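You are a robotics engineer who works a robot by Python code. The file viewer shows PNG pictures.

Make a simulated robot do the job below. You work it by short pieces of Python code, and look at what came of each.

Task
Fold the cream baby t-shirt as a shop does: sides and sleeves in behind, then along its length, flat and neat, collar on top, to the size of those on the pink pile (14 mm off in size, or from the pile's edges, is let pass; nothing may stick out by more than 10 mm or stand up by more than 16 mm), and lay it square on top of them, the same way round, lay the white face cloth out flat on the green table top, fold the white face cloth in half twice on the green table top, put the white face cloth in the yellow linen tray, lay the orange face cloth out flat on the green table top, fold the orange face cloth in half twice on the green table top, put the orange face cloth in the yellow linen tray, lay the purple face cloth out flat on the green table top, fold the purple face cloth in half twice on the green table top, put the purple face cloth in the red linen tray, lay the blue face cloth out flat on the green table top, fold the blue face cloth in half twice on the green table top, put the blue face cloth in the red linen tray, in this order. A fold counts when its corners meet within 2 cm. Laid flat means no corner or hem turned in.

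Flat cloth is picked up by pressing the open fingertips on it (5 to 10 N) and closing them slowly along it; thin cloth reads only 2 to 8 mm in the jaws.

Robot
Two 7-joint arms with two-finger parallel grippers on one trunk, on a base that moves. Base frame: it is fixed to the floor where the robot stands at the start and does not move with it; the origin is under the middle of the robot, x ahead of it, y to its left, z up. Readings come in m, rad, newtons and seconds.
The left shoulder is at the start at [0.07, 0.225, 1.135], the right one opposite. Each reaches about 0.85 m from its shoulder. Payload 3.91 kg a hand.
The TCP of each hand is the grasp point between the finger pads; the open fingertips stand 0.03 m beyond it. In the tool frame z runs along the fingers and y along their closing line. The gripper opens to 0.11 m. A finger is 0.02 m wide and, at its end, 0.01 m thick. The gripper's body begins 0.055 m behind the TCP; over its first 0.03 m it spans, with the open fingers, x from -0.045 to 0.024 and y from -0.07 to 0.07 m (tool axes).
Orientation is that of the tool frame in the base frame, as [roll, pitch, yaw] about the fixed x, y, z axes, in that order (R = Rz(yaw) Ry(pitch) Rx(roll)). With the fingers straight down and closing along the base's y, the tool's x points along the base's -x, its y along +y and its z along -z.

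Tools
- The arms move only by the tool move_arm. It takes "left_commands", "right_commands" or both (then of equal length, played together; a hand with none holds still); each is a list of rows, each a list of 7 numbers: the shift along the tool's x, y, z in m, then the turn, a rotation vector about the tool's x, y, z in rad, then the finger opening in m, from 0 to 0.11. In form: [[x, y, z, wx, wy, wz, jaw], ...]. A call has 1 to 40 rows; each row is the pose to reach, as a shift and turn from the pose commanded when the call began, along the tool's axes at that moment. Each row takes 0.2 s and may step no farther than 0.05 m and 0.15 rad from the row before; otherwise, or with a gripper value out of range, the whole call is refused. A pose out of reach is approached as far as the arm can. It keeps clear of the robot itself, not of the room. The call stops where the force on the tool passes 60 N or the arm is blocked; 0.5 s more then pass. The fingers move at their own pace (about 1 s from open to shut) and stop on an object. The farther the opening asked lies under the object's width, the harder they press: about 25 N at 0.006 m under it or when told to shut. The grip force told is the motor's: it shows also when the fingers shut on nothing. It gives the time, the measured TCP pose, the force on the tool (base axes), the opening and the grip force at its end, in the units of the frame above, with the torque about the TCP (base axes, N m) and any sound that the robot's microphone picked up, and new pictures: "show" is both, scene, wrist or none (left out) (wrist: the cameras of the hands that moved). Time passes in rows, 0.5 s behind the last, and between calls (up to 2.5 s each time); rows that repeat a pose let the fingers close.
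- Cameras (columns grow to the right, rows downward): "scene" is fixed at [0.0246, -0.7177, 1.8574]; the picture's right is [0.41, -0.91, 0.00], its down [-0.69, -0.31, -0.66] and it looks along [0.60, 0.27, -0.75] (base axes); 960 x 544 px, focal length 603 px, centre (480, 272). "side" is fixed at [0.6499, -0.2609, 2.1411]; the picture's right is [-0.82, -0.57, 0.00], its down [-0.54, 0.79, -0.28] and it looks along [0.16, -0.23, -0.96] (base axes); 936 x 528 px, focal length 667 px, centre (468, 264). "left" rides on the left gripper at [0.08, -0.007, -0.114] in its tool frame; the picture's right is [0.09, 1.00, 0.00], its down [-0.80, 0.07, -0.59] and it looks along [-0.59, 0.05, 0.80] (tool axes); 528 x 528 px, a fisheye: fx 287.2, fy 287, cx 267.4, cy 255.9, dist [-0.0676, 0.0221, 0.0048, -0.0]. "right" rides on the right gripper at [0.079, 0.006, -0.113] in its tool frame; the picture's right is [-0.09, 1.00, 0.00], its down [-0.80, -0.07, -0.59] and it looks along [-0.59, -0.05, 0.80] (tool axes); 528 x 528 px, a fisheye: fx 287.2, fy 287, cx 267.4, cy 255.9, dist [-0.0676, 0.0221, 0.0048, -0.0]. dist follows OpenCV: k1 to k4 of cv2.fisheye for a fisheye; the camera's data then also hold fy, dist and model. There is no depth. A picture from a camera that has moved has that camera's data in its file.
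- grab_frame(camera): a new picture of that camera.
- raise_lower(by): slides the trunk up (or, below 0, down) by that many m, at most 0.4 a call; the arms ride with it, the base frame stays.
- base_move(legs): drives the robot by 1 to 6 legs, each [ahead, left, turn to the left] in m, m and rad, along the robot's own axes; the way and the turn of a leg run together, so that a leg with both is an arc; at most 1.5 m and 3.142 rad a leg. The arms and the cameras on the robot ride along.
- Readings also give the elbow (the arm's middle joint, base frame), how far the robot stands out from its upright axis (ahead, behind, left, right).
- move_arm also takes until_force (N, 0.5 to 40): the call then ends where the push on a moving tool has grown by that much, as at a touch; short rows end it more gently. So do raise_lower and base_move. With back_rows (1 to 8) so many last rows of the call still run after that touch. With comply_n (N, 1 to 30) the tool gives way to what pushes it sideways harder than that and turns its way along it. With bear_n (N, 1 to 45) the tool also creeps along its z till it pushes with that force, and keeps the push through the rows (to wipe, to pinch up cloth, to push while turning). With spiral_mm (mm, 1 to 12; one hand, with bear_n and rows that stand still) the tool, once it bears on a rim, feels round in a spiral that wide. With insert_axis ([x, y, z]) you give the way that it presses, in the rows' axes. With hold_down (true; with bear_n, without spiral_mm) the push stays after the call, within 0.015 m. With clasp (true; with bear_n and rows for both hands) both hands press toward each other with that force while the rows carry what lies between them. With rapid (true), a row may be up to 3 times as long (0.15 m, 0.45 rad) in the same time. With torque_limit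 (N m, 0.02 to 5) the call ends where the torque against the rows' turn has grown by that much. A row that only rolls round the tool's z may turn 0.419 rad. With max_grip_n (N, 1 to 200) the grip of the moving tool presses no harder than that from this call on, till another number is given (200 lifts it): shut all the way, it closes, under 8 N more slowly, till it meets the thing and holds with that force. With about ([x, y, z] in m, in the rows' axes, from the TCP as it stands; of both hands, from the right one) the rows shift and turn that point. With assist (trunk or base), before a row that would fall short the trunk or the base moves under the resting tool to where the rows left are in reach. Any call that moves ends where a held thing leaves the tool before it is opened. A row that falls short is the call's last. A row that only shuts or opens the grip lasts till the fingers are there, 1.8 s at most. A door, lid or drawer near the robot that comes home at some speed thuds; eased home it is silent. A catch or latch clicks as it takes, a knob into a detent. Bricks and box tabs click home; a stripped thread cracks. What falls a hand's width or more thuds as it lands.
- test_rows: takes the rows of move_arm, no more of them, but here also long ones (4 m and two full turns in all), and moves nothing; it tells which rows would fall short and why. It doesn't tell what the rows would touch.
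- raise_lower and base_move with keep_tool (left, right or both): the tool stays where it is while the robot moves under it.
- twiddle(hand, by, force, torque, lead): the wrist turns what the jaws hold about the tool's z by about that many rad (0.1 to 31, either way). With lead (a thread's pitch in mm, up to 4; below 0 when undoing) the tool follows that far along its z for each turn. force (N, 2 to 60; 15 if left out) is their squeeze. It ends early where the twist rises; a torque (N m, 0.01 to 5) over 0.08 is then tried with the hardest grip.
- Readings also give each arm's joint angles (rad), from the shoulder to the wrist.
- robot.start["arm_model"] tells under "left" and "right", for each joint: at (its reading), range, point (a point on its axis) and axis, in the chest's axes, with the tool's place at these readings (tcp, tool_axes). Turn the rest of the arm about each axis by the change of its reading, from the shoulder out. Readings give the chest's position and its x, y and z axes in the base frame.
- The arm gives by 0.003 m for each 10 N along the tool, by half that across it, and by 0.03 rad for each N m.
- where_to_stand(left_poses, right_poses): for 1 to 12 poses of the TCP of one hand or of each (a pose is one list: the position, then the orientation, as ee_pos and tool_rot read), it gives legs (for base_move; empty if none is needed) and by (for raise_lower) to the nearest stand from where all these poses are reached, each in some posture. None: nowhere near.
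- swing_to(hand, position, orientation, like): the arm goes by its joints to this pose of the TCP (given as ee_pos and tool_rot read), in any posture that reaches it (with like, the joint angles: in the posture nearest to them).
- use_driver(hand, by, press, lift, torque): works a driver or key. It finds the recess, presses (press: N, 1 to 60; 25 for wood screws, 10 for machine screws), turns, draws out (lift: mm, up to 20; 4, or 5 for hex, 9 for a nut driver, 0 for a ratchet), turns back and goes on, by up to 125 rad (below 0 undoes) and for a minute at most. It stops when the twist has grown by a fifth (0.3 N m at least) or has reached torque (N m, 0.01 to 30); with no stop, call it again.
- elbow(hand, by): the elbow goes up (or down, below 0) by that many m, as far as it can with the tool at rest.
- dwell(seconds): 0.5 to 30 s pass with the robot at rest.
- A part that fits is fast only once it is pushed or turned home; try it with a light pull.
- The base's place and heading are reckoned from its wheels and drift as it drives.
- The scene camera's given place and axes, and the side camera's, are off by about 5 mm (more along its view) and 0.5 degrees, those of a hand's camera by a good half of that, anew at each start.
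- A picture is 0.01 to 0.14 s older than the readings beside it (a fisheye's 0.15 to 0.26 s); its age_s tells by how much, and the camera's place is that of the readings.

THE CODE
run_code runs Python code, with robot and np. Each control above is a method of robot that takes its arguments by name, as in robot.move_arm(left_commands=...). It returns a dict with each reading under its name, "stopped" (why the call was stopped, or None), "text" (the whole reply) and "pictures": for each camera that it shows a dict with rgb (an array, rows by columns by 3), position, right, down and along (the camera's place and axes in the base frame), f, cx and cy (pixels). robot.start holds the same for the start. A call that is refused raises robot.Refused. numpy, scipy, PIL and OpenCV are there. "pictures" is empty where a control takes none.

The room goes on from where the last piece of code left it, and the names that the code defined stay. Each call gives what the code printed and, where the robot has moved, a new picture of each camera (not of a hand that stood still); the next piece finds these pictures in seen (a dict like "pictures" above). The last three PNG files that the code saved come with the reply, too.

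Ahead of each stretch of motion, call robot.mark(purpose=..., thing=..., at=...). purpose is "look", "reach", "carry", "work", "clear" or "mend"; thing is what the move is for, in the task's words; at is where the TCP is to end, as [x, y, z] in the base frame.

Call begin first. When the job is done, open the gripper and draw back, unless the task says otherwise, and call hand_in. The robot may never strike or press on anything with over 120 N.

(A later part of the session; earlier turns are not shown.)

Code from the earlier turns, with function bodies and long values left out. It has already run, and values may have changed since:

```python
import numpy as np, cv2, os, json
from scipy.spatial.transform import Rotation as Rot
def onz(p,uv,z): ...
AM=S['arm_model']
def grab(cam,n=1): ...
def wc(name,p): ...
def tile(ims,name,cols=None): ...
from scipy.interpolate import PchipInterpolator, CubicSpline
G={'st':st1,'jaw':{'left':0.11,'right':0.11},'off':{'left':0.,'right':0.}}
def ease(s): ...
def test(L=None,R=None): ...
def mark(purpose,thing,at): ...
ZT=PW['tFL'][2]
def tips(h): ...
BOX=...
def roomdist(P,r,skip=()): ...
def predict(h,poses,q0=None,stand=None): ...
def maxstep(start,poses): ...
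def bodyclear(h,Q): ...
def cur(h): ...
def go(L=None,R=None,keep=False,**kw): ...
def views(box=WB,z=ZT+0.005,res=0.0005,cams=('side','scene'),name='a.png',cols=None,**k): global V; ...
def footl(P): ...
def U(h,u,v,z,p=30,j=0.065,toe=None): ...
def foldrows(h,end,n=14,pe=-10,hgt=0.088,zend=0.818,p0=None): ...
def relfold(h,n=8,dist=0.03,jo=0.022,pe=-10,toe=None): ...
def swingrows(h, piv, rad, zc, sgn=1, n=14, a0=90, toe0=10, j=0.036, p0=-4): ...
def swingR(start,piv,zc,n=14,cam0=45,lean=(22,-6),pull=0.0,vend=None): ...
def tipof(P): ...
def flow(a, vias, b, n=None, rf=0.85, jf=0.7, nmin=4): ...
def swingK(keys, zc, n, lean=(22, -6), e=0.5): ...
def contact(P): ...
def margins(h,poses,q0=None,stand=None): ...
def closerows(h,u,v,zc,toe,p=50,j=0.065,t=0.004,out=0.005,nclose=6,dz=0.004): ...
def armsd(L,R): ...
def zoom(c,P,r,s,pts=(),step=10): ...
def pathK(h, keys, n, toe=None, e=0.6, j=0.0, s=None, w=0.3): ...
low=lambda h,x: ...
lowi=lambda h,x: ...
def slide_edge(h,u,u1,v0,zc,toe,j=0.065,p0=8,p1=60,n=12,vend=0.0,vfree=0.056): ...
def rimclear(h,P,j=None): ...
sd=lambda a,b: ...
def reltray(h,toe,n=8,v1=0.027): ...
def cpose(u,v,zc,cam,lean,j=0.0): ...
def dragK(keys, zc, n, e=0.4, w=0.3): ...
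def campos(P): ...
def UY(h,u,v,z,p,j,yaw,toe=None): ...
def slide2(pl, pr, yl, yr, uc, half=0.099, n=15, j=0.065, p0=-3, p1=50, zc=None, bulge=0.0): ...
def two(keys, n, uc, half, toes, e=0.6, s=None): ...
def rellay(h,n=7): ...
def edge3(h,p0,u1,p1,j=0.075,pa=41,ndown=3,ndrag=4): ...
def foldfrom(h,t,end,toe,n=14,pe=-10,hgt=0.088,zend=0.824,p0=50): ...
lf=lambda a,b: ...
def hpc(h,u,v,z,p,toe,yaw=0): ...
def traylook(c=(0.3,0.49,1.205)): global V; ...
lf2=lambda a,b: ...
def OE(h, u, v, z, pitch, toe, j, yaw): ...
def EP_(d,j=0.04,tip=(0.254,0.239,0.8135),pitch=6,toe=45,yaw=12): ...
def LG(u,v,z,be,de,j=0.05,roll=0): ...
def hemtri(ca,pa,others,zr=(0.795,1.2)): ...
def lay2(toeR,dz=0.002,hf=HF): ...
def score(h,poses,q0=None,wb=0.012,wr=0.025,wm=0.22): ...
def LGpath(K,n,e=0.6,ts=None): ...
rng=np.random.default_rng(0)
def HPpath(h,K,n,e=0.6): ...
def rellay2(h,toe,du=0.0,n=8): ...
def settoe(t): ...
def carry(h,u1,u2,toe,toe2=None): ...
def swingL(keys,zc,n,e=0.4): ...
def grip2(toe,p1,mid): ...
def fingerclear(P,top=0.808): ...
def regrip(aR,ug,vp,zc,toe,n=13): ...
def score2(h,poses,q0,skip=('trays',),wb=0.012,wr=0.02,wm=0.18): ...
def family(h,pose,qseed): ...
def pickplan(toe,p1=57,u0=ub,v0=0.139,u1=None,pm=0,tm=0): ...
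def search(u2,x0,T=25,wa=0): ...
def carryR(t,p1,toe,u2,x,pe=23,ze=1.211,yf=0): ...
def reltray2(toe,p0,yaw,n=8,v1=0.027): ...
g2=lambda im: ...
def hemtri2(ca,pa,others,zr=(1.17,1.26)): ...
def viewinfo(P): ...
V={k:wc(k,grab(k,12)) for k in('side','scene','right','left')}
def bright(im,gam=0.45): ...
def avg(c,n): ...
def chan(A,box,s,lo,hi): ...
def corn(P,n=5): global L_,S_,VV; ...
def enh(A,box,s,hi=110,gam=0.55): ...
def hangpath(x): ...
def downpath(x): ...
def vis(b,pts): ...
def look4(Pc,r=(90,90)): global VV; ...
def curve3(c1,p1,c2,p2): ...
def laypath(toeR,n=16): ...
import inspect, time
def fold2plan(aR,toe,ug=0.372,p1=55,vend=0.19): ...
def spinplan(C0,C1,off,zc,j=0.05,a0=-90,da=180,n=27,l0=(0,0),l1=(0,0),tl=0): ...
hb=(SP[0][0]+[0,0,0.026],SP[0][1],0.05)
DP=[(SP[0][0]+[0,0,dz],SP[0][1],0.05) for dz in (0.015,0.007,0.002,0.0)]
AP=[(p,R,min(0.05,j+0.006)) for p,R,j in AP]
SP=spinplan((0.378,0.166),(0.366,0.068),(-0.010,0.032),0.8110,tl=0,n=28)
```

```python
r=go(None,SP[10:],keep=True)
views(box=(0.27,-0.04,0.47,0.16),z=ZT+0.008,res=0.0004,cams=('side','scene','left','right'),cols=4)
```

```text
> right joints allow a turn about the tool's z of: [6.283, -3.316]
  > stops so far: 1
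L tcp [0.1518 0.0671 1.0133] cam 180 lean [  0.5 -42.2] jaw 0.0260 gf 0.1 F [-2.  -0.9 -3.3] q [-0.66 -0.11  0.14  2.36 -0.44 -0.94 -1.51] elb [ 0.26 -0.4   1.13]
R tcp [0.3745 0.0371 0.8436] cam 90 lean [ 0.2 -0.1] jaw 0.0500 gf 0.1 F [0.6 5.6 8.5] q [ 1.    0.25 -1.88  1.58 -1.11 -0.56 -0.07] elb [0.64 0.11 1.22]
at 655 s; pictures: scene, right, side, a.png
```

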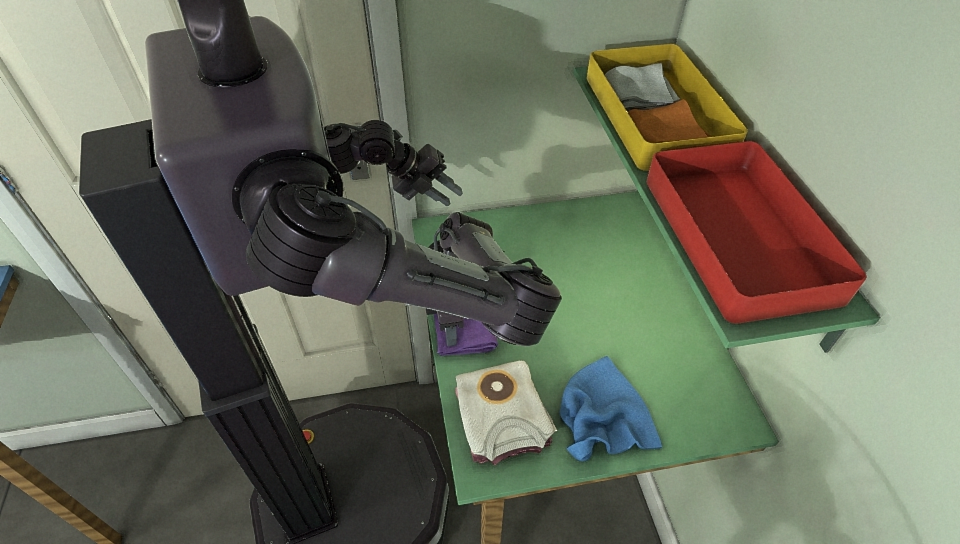

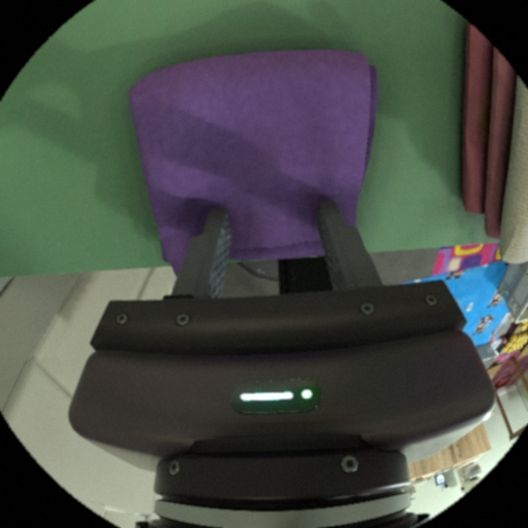

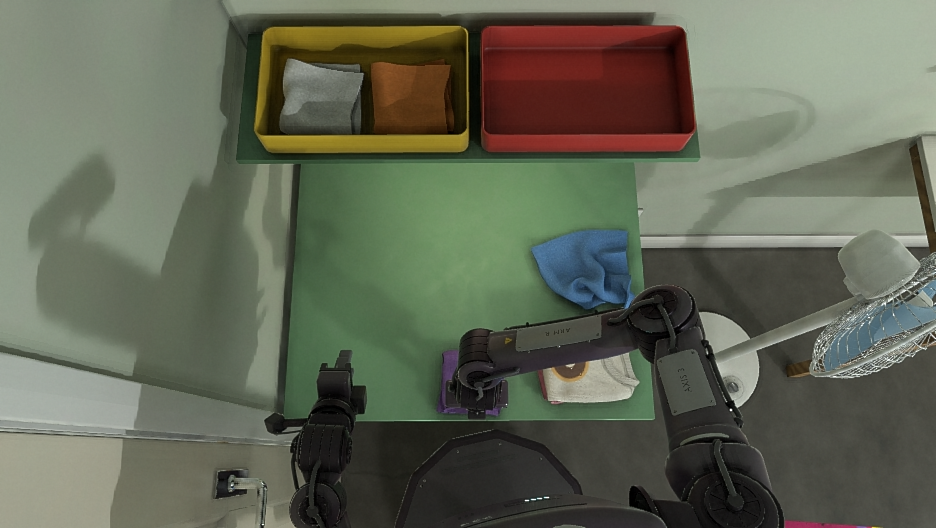

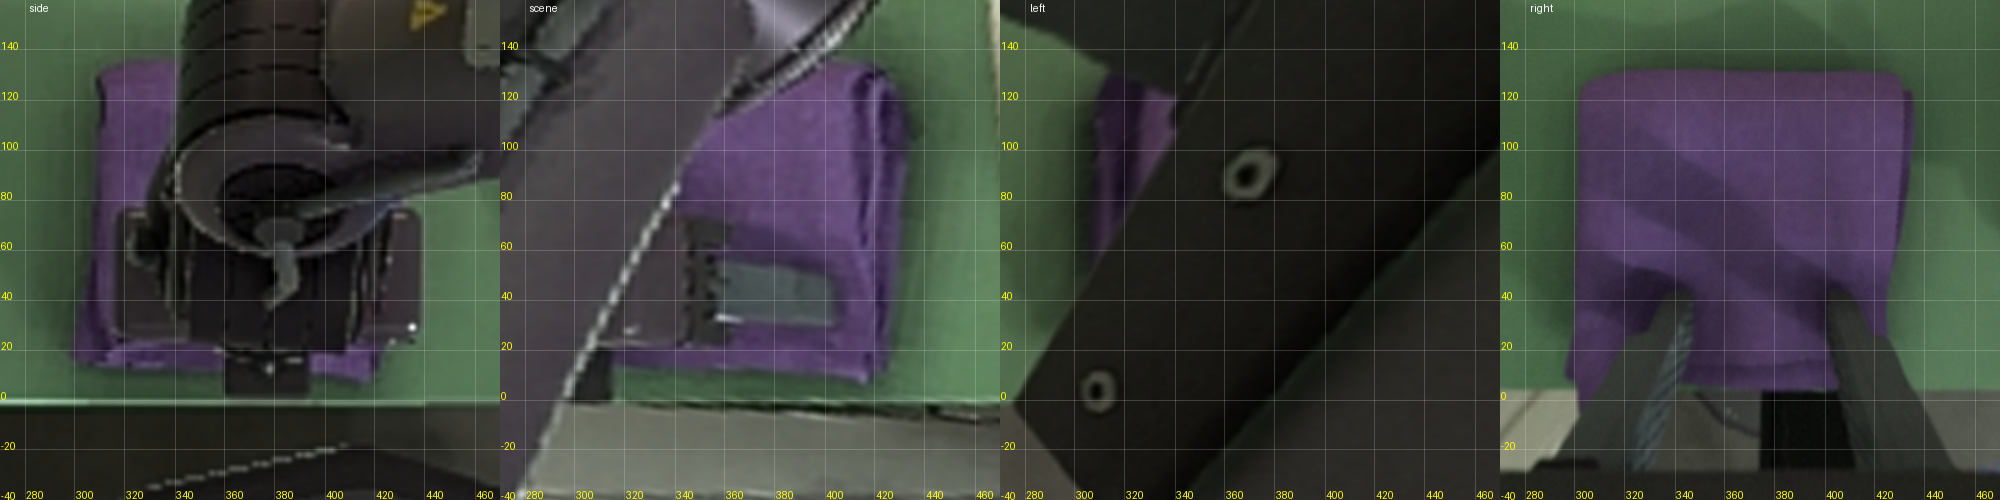

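```python
def regrip2(aR,ug,vp,zc,toe,n=14,jw=0.08,p=40):
    b=U('right',ug,vp,zc+0.014,p,jw,toe);rv=Rot.from_matrix(b[1]@aR[1].T).as_rotvec();A=[];j0=aR[2]
    up0=aR[0]+aR[1]@np.array([0,-j0/2,0.03]);K=np.array([up0,up0+[0.001,-0.001,0.026],((ug+up0[0])/2,0.028,0.862),(ug,vp,zc+0.014)]);f=PchipInterpolator([0,0.18,0.55,1],K)
    for i in range(1,n+1):
        t=i/n;r_=np.clip((t-0.08)/0.86,0,1);r_=0.3*ease(r_)+0.7*r_;R=Rot.from_rotvec(rv*r_).as_matrix()@aR[1];j=j0+(jw-j0)*np.clip((t-0.25)/0.5,0,1)
        A.append((f(t)-R@np.array([0,-j/2,0.03]),R,j))
    return A,[(p_,R,A[min(i+1,len(A)-1)][2]) for i,(p_,R,j) in enumerate(A)]
toe=28;zc=0.8122+0.01*np.sin(np.radians(toe))
A,A2=regrip2(cur('right'),0.374,0.043,zc,toe)
print(maxstep(cur('right'),A),margins('right',A))
for P in A:print(np.round(P[0]+P[1]@np.array([0,-P[2]/2,0.03]),3),np.round(P[0]+P[1]@np.array([0,P[2]/2,0.03]),3),round(P[2],3))
```

```text
1.0766487089398453 mar 0.29@11 j2 body 0.037@8 err 0.000 pile 0.046 q [ 0.56  0.46 -2.26  1.66  1.02 -0.78 -0.18]
[0.351 0.036 0.823] [0.401 0.036 0.823] 0.05
[0.352 0.035 0.833] [0.401 0.032 0.83 ] 0.05
[0.352 0.035 0.84 ] [0.401 0.026 0.835] 0.05
[0.354 0.033 0.847] [0.403 0.019 0.837] 0.052
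[0.356 0.031 0.853] [0.406 0.011 0.839] 0.056
[0.359 0.03  0.858] [0.408 0.001 0.838] 0.061
[0.361 0.028 0.861] [ 0.408 -0.008  0.835] 0.065
[0.363 0.028 0.862] [ 0.405 -0.016  0.829] 0.069
[0.365 0.029 0.861] [ 0.401 -0.022  0.822] 0.074
[0.367 0.03  0.858] [ 0.395 -0.027  0.813] 0.078
[0.369 0.032 0.854] [ 0.387 -0.028  0.805] 0.08
[0.37  0.035 0.848] [ 0.38  -0.026  0.798] 0.08
[0.372 0.039 0.84 ] [ 0.373 -0.023  0.789] 0.08
[0.374 0.043 0.831] [ 0.374 -0.018  0.779] 0.08
at 655 s; pictures: none, as the robot has not moved
```

```python
A,A2=regrip2(cur('right'),0.374,0.043,zc,toe,n=15)
print(fingerclear(A,0.80))
mark('reach','purple face cloth',tuple(A[-1][0]))
r=go(None,A2[:13])
views(box=(0.27,-0.04,0.47,0.16),z=ZT+0.008,res=0.0004,cams=('side','scene'),cols=4)
VV={c:wc(c,grab(c,4)) for c in('side','scene','left','right')}
P0=(0.42,0.012,0.81)
tile([bright(zoom(VV['right'],P0,96,5,step=20),0.55),bright(zoom(VV['side'],P0,32,15),0.6)],'b.png',2)
```

```text
[0.022 0.029 0.033 0.035 0.036 0.035 0.033 0.029 0.027 0.025 0.024 0.024 0.022 0.019 0.015]
  > right joints allow a turn about the tool's z of: [4.538, -2.967]
  > stops so far: 1
L tcp [0.1519 0.0671 1.0133] cam 180 lean [  0.5 -42.1] jaw 0.0260 gf 0.1 F [-1.3 -1.5 -4.2] q [-0.66 -0.11  0.14  2.36 -0.44 -0.94 -1.5 ] elb [ 0.26 -0.4   1.13]
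R tcp [ 0.3885 -0.0108  0.8446] cam 23 lean [ 28.5 -31.1] jaw 0.0802 gf 0.2 F [ 0.8 -0.6  1.4] q [ 0.54  0.54 -2.18  1.78  0.95 -0.79 -0.32] elb [0.75 0.01 1.15]
at 658 s; pictures: scene, right, side, a.png, b.png
```

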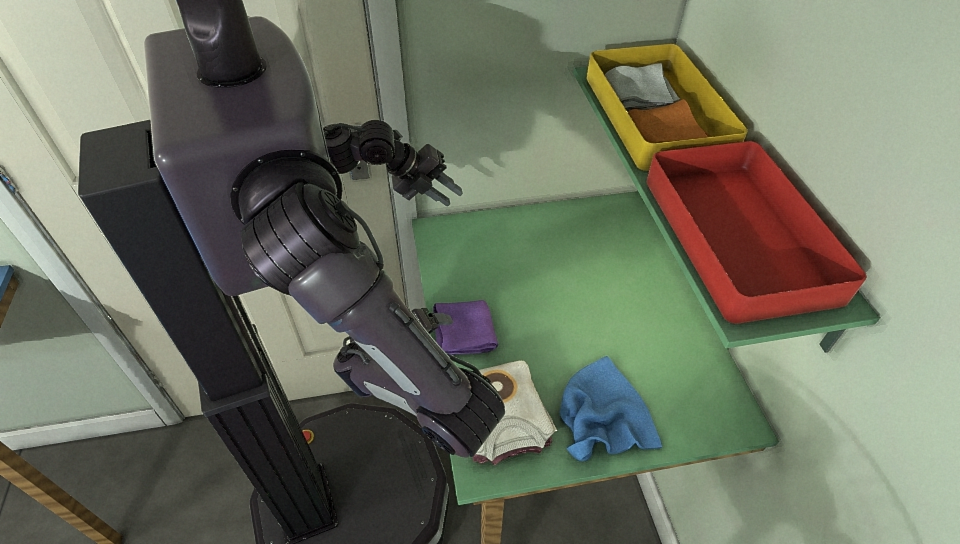

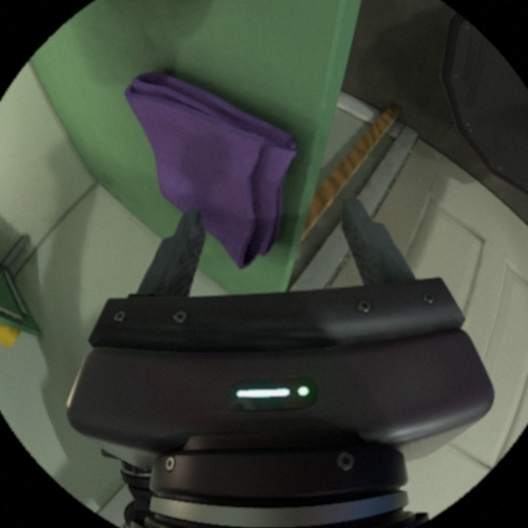

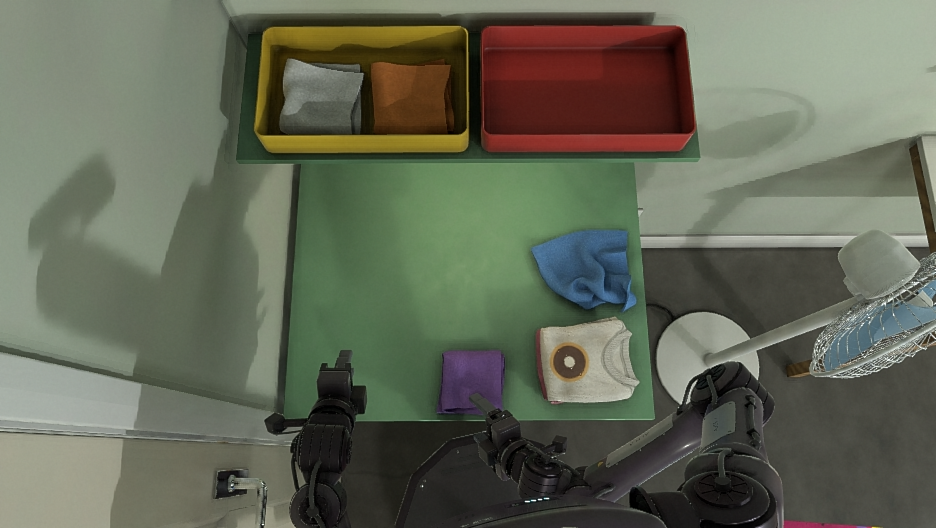

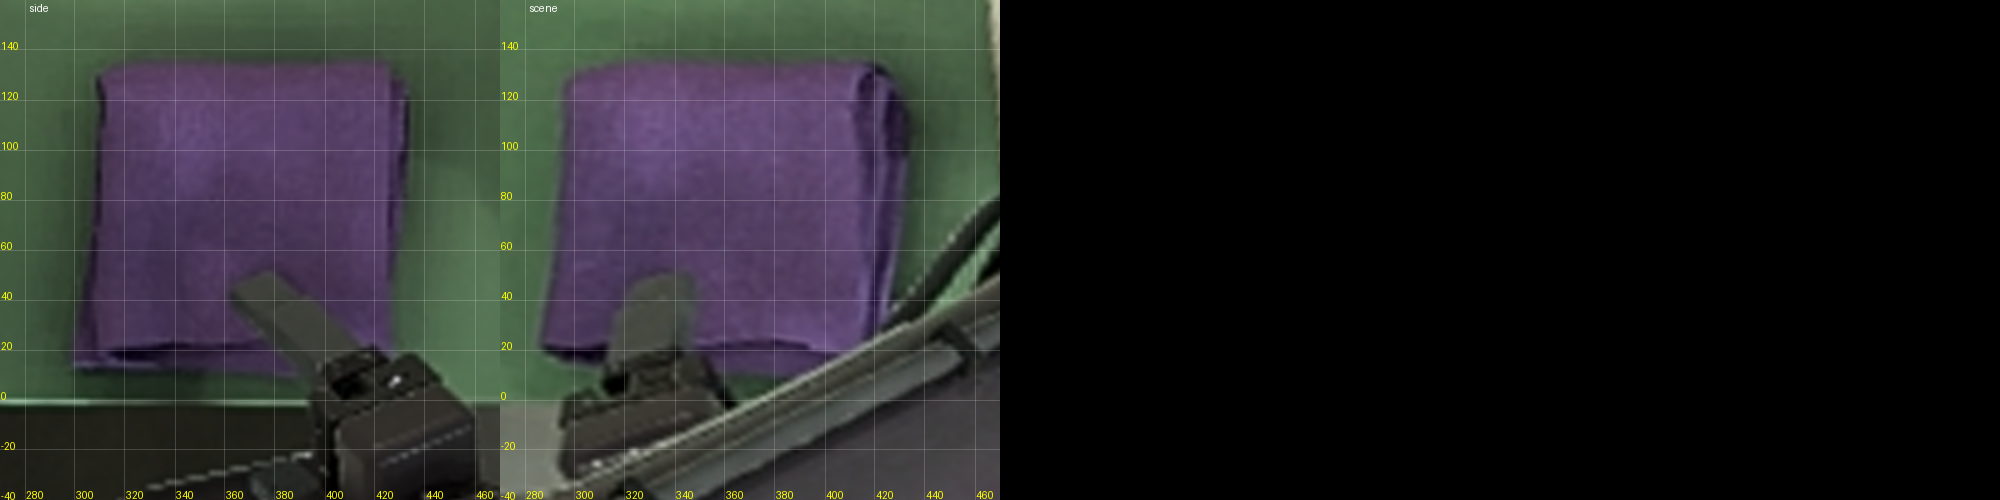

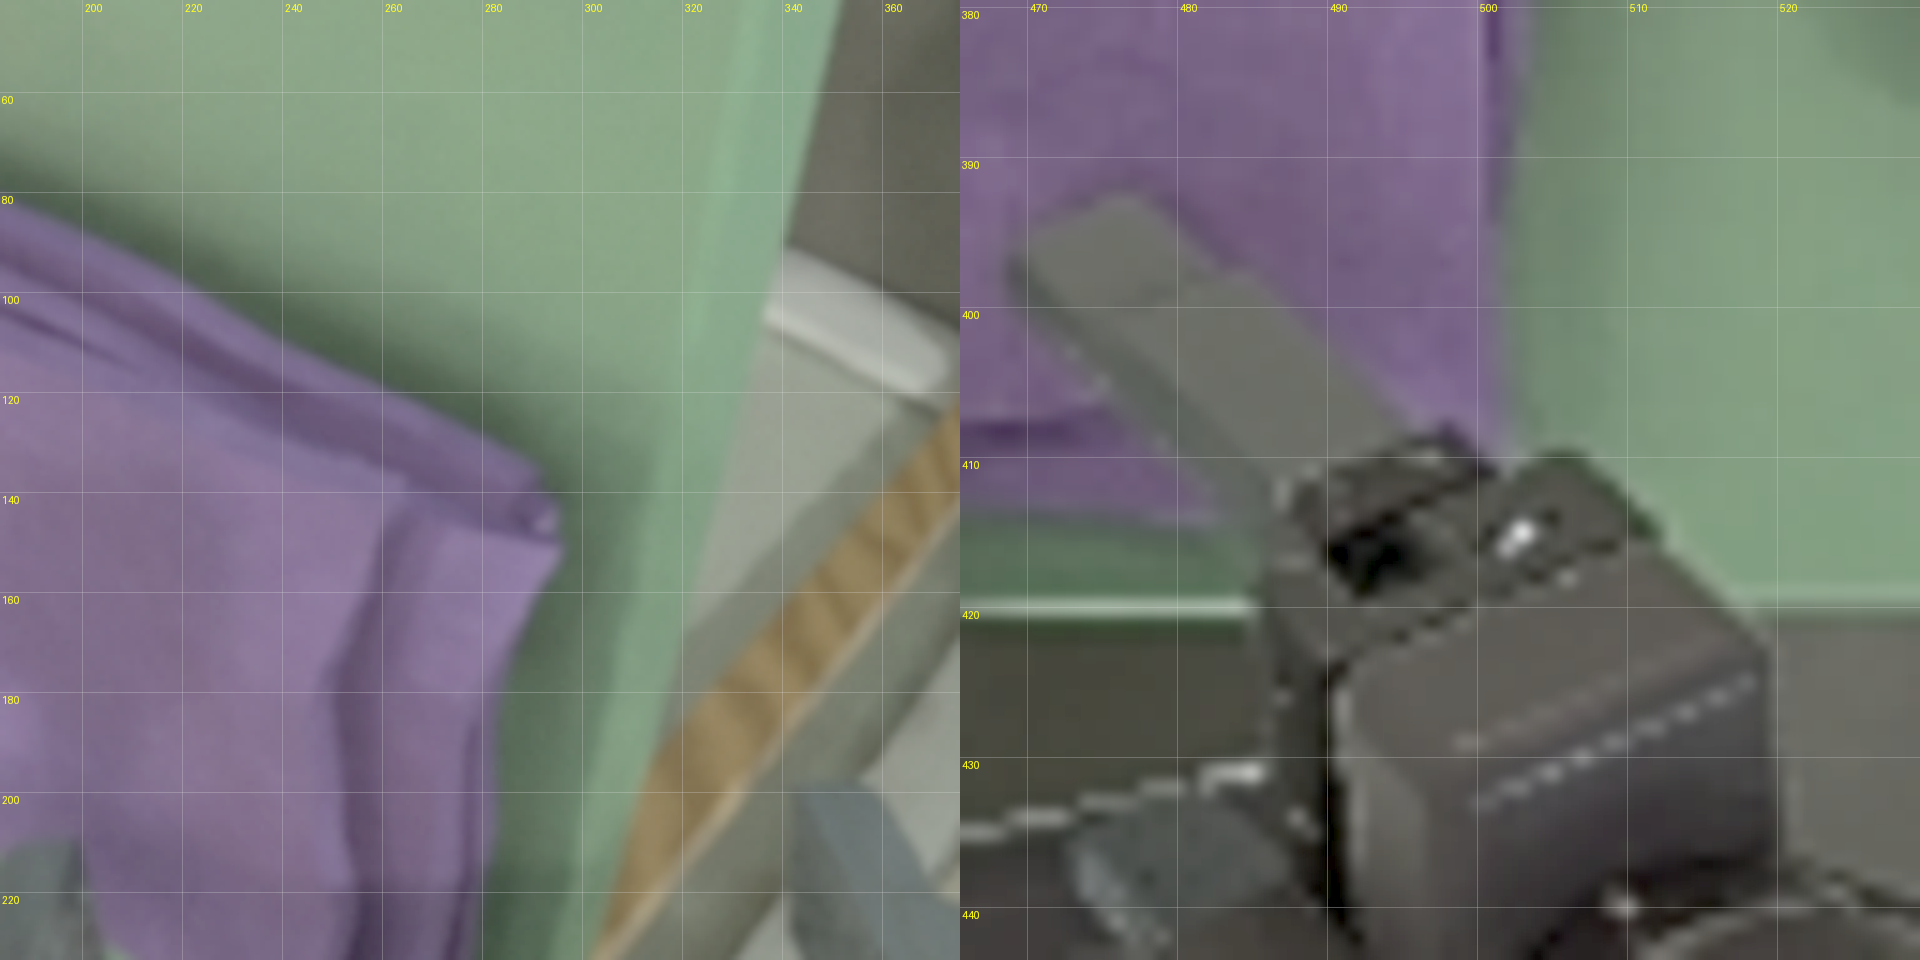

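```python
c=VV['right']
for nm,px,z in(('L1',(291,135),0.8005),('L2',(295,143),0.805),('L3',(296,151),0.809),('L4',(266,138),0.815),('L4',(266,138),0.82)):print(nm,np.round(onz(c,px,z),4))
ug=0.374;p1=48
D1=A[13:]+[U('right',ug,0.044,zc+0.006,40,0.08,toe),U('right',ug,0.044,zc,40,0.08,toe)]
Dg=[U('right',ug,0.044-0.041*s,zc-0.001,40+(p1-40)*s,0.08-0.018*s,toe) for s in (0.1,0.27,0.48,0.69,0.88,1)]
print(fingerclear(D1+Dg,0.80),margins('right',D1+Dg))
r=go(None,D1+Dg,keep=True)
views(box=(0.27,-0.06,0.47,0.14),z=ZT+0.008,res=0.0004,cams=('side','scene'),cols=2)
```

```text
L1 [0.416  0.012  0.8005]
L2 [0.4165 0.0067 0.805 ]
L3 [0.4158 0.0035 0.809 ]
L4 [0.4209 0.0169 0.815 ]
L4 [0.4262 0.0133 0.82  ]
[0.019 0.015 0.014 0.013 0.012 0.012 0.013 0.013 0.013 0.013] mar 0.21@9 j4 body 0.051@9 err 0.000 pile 0.046 q [ 0.35  0.36 -2.22  1.47  1.26 -0.67 -0.4 ]
  > right joints allow a turn about the tool's z of: [4.538, -2.793]
  > stops so far: 1
L tcp [0.1519 0.067  1.0133] cam 180 lean [  0.6 -42.2] jaw 0.0260 gf 0.2 F [-1.5 -1.9 -4.1] q [-0.66 -0.11  0.14  2.36 -0.44 -0.94 -1.5 ] elb [ 0.26 -0.4   1.13]
R tcp [ 0.3876 -0.0375  0.8105] cam 21 lean [ 27.8 -41.3] jaw 0.0619 gf 1.0 F [-1.4  2.   1.9] q [ 0.27  0.39 -2.1   1.47  1.23 -0.59 -0.48] elb [ 0.72 -0.06  1.1 ]
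at 660 s; pictures: scene, right, side, a.png
```

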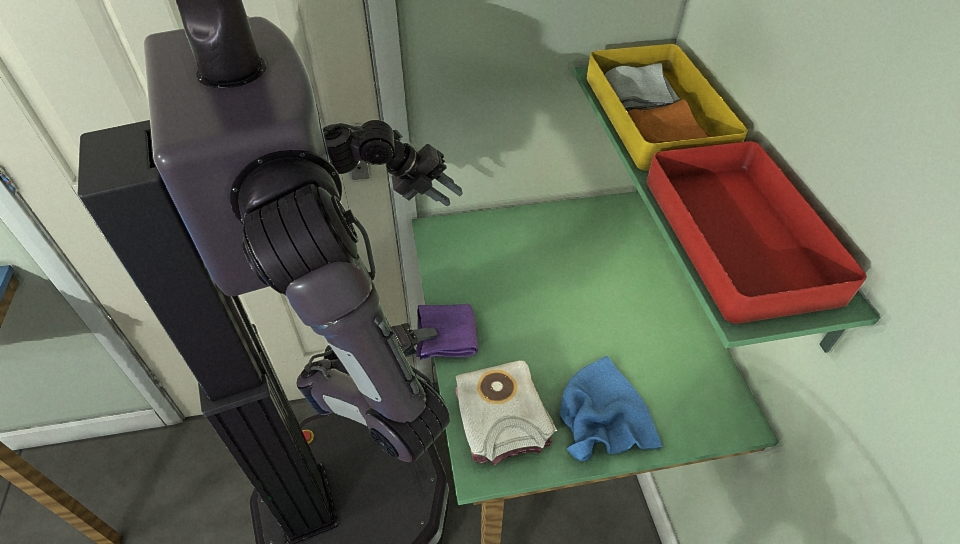

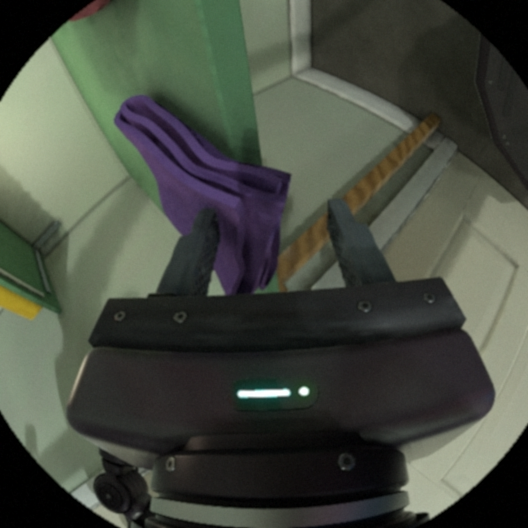

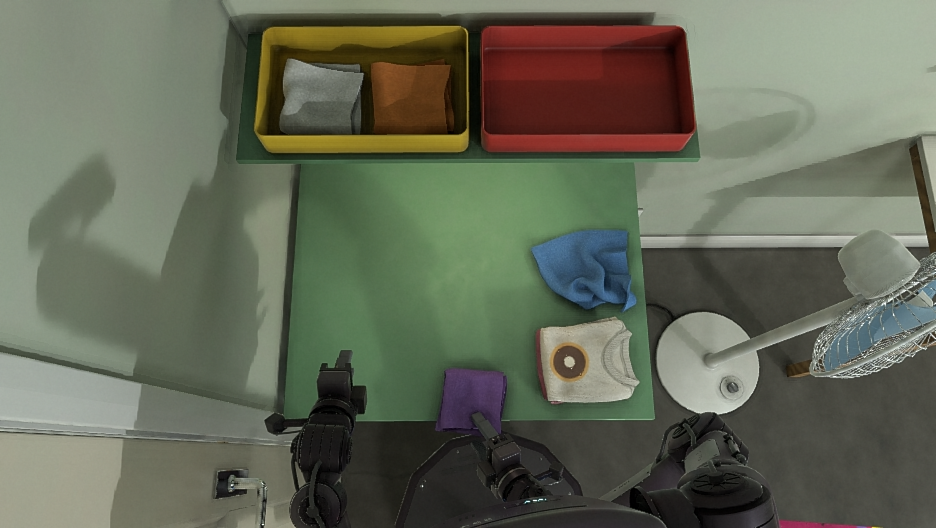

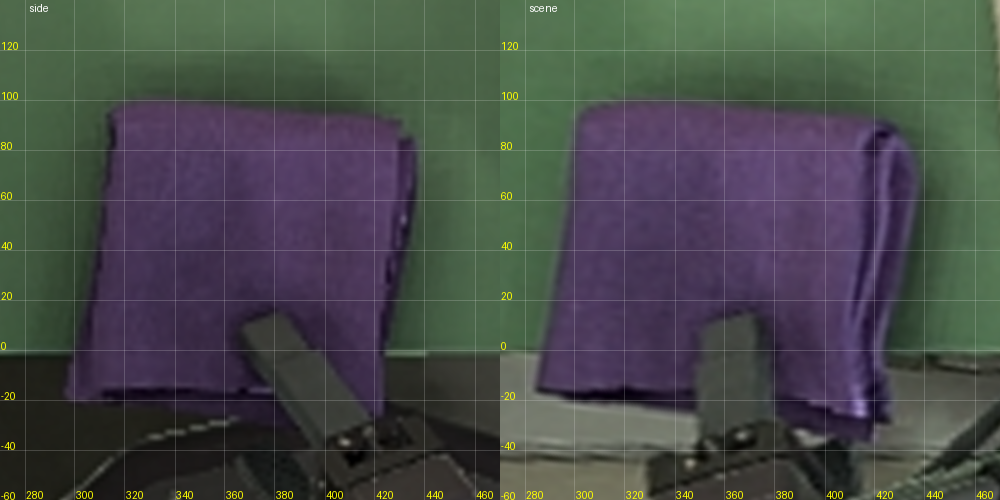

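```python
Cc=closerows('right',ug,0.003,zc,toe,p=p1,t=0.012,dz=0.003,out=0.003,j=0.062)
r=go(None,Cc)
t=tips('right')[1:3].mean(0);print(t)
views(box=(0.27,-0.06,0.47,0.14),z=ZT+0.008,res=0.0004,cams=('side','scene'),cols=2)
```

```text
> right joints allow a turn about the tool's z of: [4.538, -2.618]
  > stops so far: 1
L tcp [0.152  0.0672 1.0132] cam 180 lean [  0.6 -42.1] jaw 0.0260 gf 0.0 F [-1.6 -1.3 -4.4] q [-0.66 -0.11  0.14  2.36 -0.44 -0.94 -1.5 ] elb [ 0.26 -0.4   1.13]
R tcp [ 0.3883 -0.0232  0.833 ] cam 22 lean [ 28.1 -41. ] jaw 0.0120 gf 24.1 F [ 0.2 -0.1  2.6] q [ 0.29  0.46 -2.07  1.59  1.21 -0.6  -0.54] elb [ 0.73 -0.05  1.11]
[ 0.3741 -0.0035  0.8153]
at 663 s; pictures: scene, right, side, a.png
```

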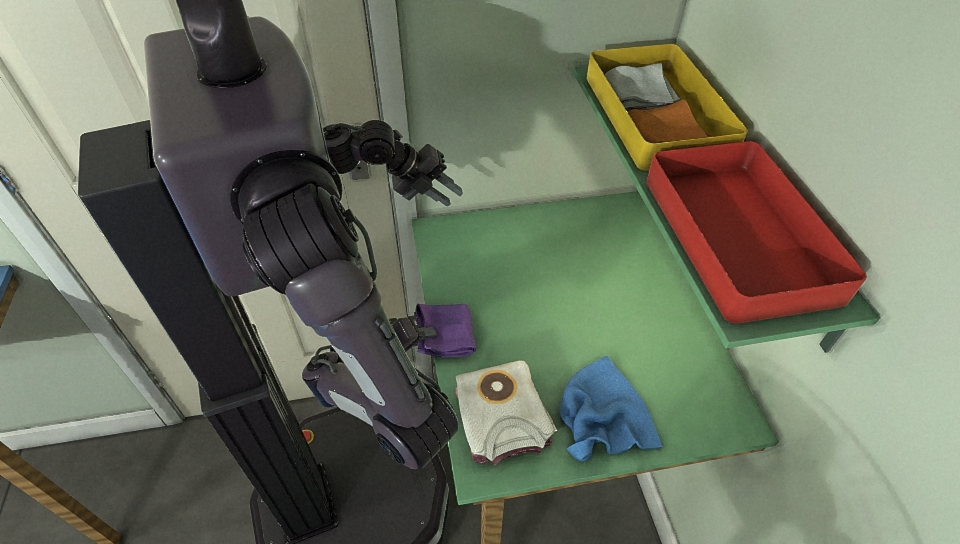

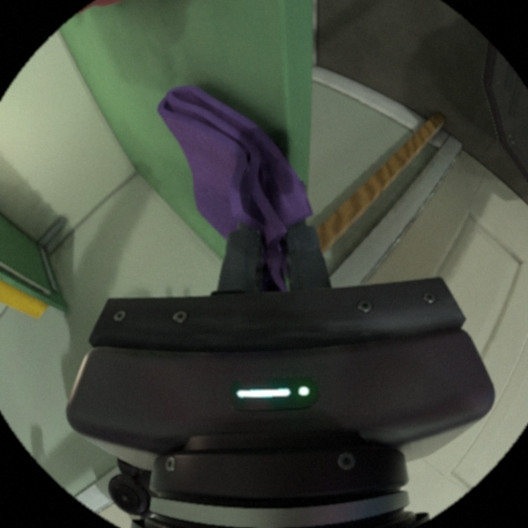

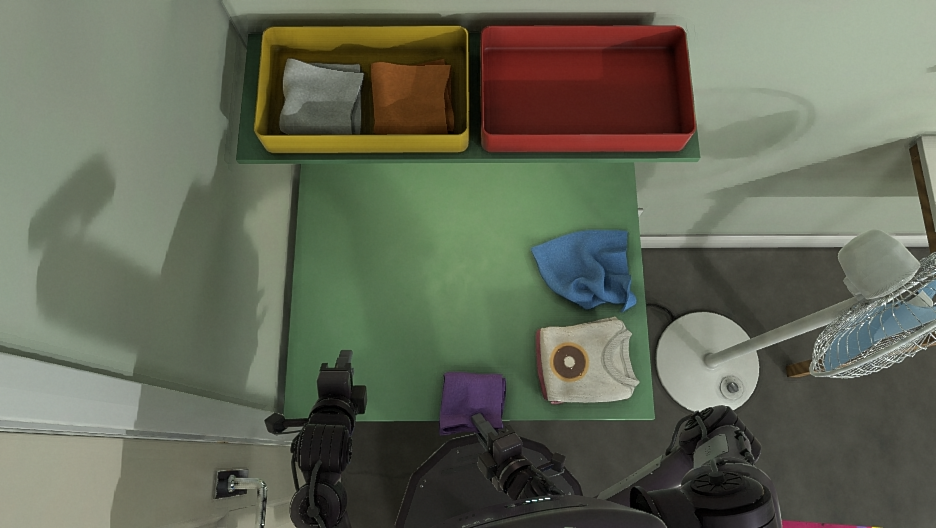

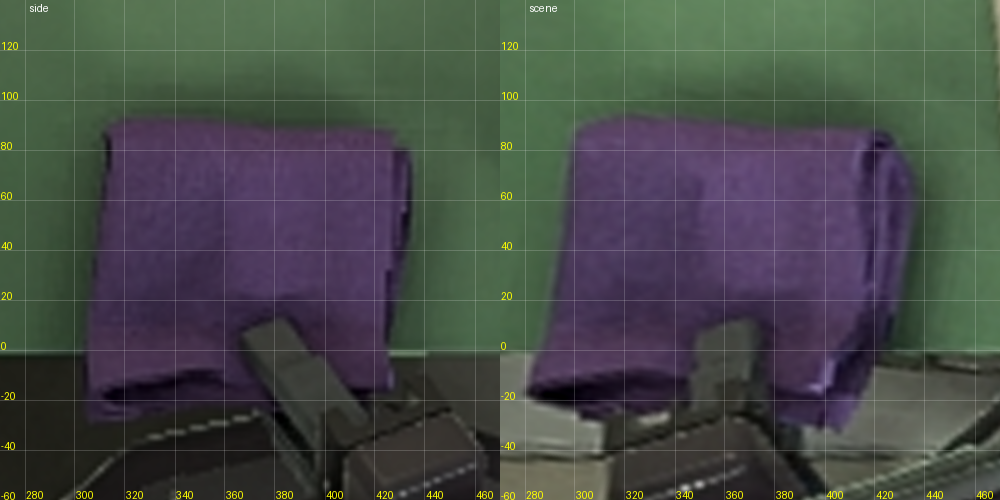

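```python
CA,CB=carryR(t,p1,toe,0.472,np.array([45,24,22,0.395,0.24,54,17,13,0.48,0.305]),yf=3)
print(margins('right',CA+CB),maxstep(cur('right'),CA+CB))
print(rimclear('right',CB,0.012),np.round([tipof(P) for P in CA[::3]],3))
print(test(None,CA+CB))
print(armsd([cur('left')]*len(CA),CA).min())
```

```text
mar 0.20@16 j3 body 0.014@5 err 0.000 shelf 0.026 trays -0.020 fan 0.023 q [ 1.61  0.73 -1.38  1.19 -1.19  0.14  0.55] 0.9764176606343196
[0.036 0.032 0.026 0.021 0.015 0.01 ] [[0.374 0.002 0.832]
 [0.377 0.038 0.89 ]
 [0.384 0.103 0.955]
 [0.389 0.191 1.023]
 [0.401 0.251 1.108]
 [0.45  0.275 1.227]
 [0.48  0.308 1.324]
 [0.474 0.407 1.372]
 [0.472 0.5   1.349]
 [0.472 0.526 1.282]]
every row is in reach
0.195
at 663 s; pictures: scene, side
```

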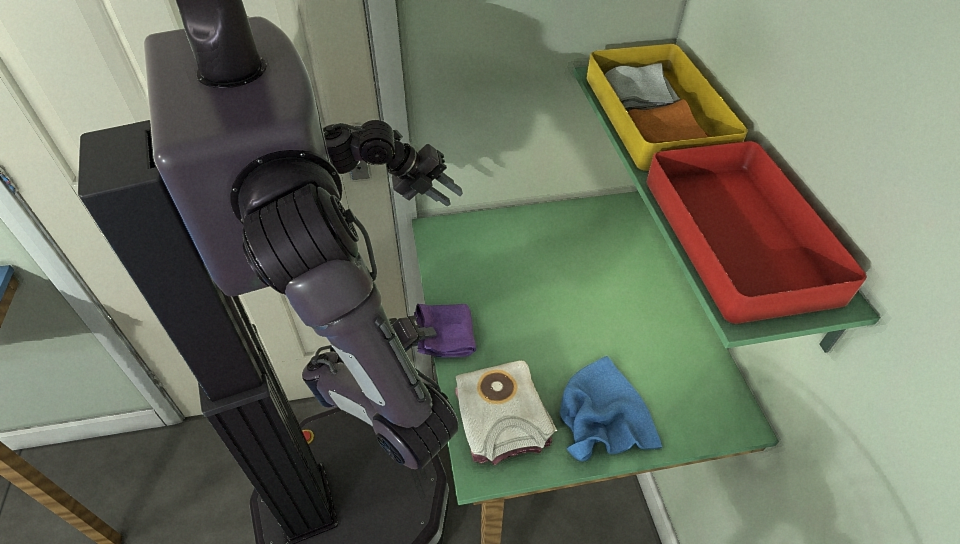

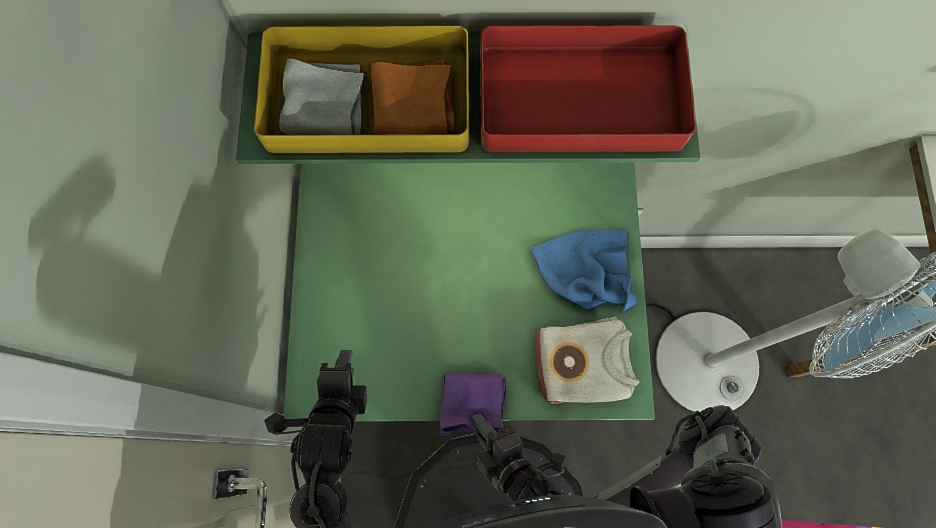

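```python
q2=np.array(G['st']['right_joint angles'])
def search2(u2,x0,T=25,wr=0.04,yf=3):
    sg=np.array([8,6,8,0.03,0.025,8,6,8,0.025,0.012]);best=None;t_=time.time();st=cur('right')
    for it in range(400):
        x=x0.copy() if it==0 else (best[1] if it>30 else x0)+sg*rng.normal(size=10)*(0.4 if it>30 else 1)
        x[9]=min(x[9],0.295);x[4]=min(x[4],0.25)
        CA,CB=carryR(t,p1,toe,u2,x,yf=yf);Q,P,r,e=predict('right',CA+CB,q2);m=AM['right'];d=roomdist(P,r)
        sc=30*max(0,0.17-np.minimum(Q-m['lo'],m['hi']-Q).min())+200*max(0,0.012-bodyclear('right',Q).min())+200*max(0,wr-d['fan'].min())+200*max(0,0.02-d['shelf'].min())+500*e+0.1*np.abs(np.diff(np.vstack([q2,Q]),axis=0)).sum()+0.02*(((x-x0)/sg)**2).sum()+5*max(0,maxstep(st,CA)-1)
        if best is None or sc<best[0]:best=(sc,x.copy(),CA,CB)
        if time.time()-t_>T:break
    print(u2,it,round(best[0],2),np.round(best[1],3),margins('right',best[2]+best[3],q2));return best
Q,P,r_,e=predict('right',CA+CB);print(np.round(roomdist(P,r_)['fan'].min(1),3),BOX['fan'])
bA=search2(0.472,np.array([45,24,22,0.395,0.24,54,17,13,0.47,0.295]))
```

```text
[0.172 0.161 0.152 0.138 0.122 0.106 0.088 0.072 0.062 0.057 0.055 0.054 0.05  0.042 0.033 0.026 0.023 0.026 0.034 0.047 0.063 0.077 0.09  0.104 0.119 0.137 0.15  0.15  0.145 0.137 0.138 0.139 0.14
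 0.142 0.144 0.146] ([0.97, 0.0, 0.7], [1.4, 0.4, 1.5])
0.472 399 1.22 [45.554 26.269 22.076  0.388  0.246 49.41  21.266 18.914  0.443  0.292] mar 0.28@15 j3 body 0.016@5 err 0.000 shelf 0.026 trays -0.020 fan 0.040 q [ 1.63  0.73 -1.43  1.19 -1.16  0.16  0.57]
at 663 s; pictures: none, as the robot has not moved
```

```python
CA,CB=bA[2],bA[3]
print(np.round([tipof(P) for P in CA[12:24]],3))
mark('carry','purple face cloth',tuple(CB[-1][0]))
r=go(None,CA[:14])
VV={c:wc(c,grab(c,3)) for c in('side','scene','left','right')}
P0=tipof(cur('right'))+[0,0.02,-0.04]
tile([bright(zoom(VV[c],P0,r_,s_,step=20),0.6) for c,r_,s_ in(('left',100,4),('side',80,5),('scene',80,5),('right',133,3))],'b.png',2)
```

```text
[[0.391 0.254 1.108]
 [0.398 0.261 1.148]
 [0.408 0.266 1.192]
 [0.419 0.271 1.235]
 [0.43  0.277 1.275]
 [0.44  0.286 1.307]
 [0.447 0.301 1.331]
 [0.453 0.332 1.352]
 [0.459 0.371 1.368]
 [0.463 0.407 1.372]
 [0.468 0.442 1.368]
 [0.471 0.475 1.36 ]]
  > right joints allow a turn about the tool's z of: [2.618, -3.491]
  > stops so far: 1
L tcp [0.1527 0.0673 1.0134] cam 180 lean [  0.6 -42.1] jaw 0.0260 gf 0.1 F [-1.6 -1.4 -4.5] q [-0.66 -0.11  0.14  2.36 -0.44 -0.94 -1.51] elb [ 0.26 -0.4   1.13]
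R tcp [0.4171 0.2456 1.1667] cam 40 lean [ 39.2 -27. ] jaw 0.0116 gf 23.8 F [-0.5 -0.9 -0.2] q [ 1.34  1.14 -1.49  2.21 -0.62 -0.35  0.47] elb [0.86 0.05 1.35]
at 667 s; pictures: scene, right, side, b.png
```

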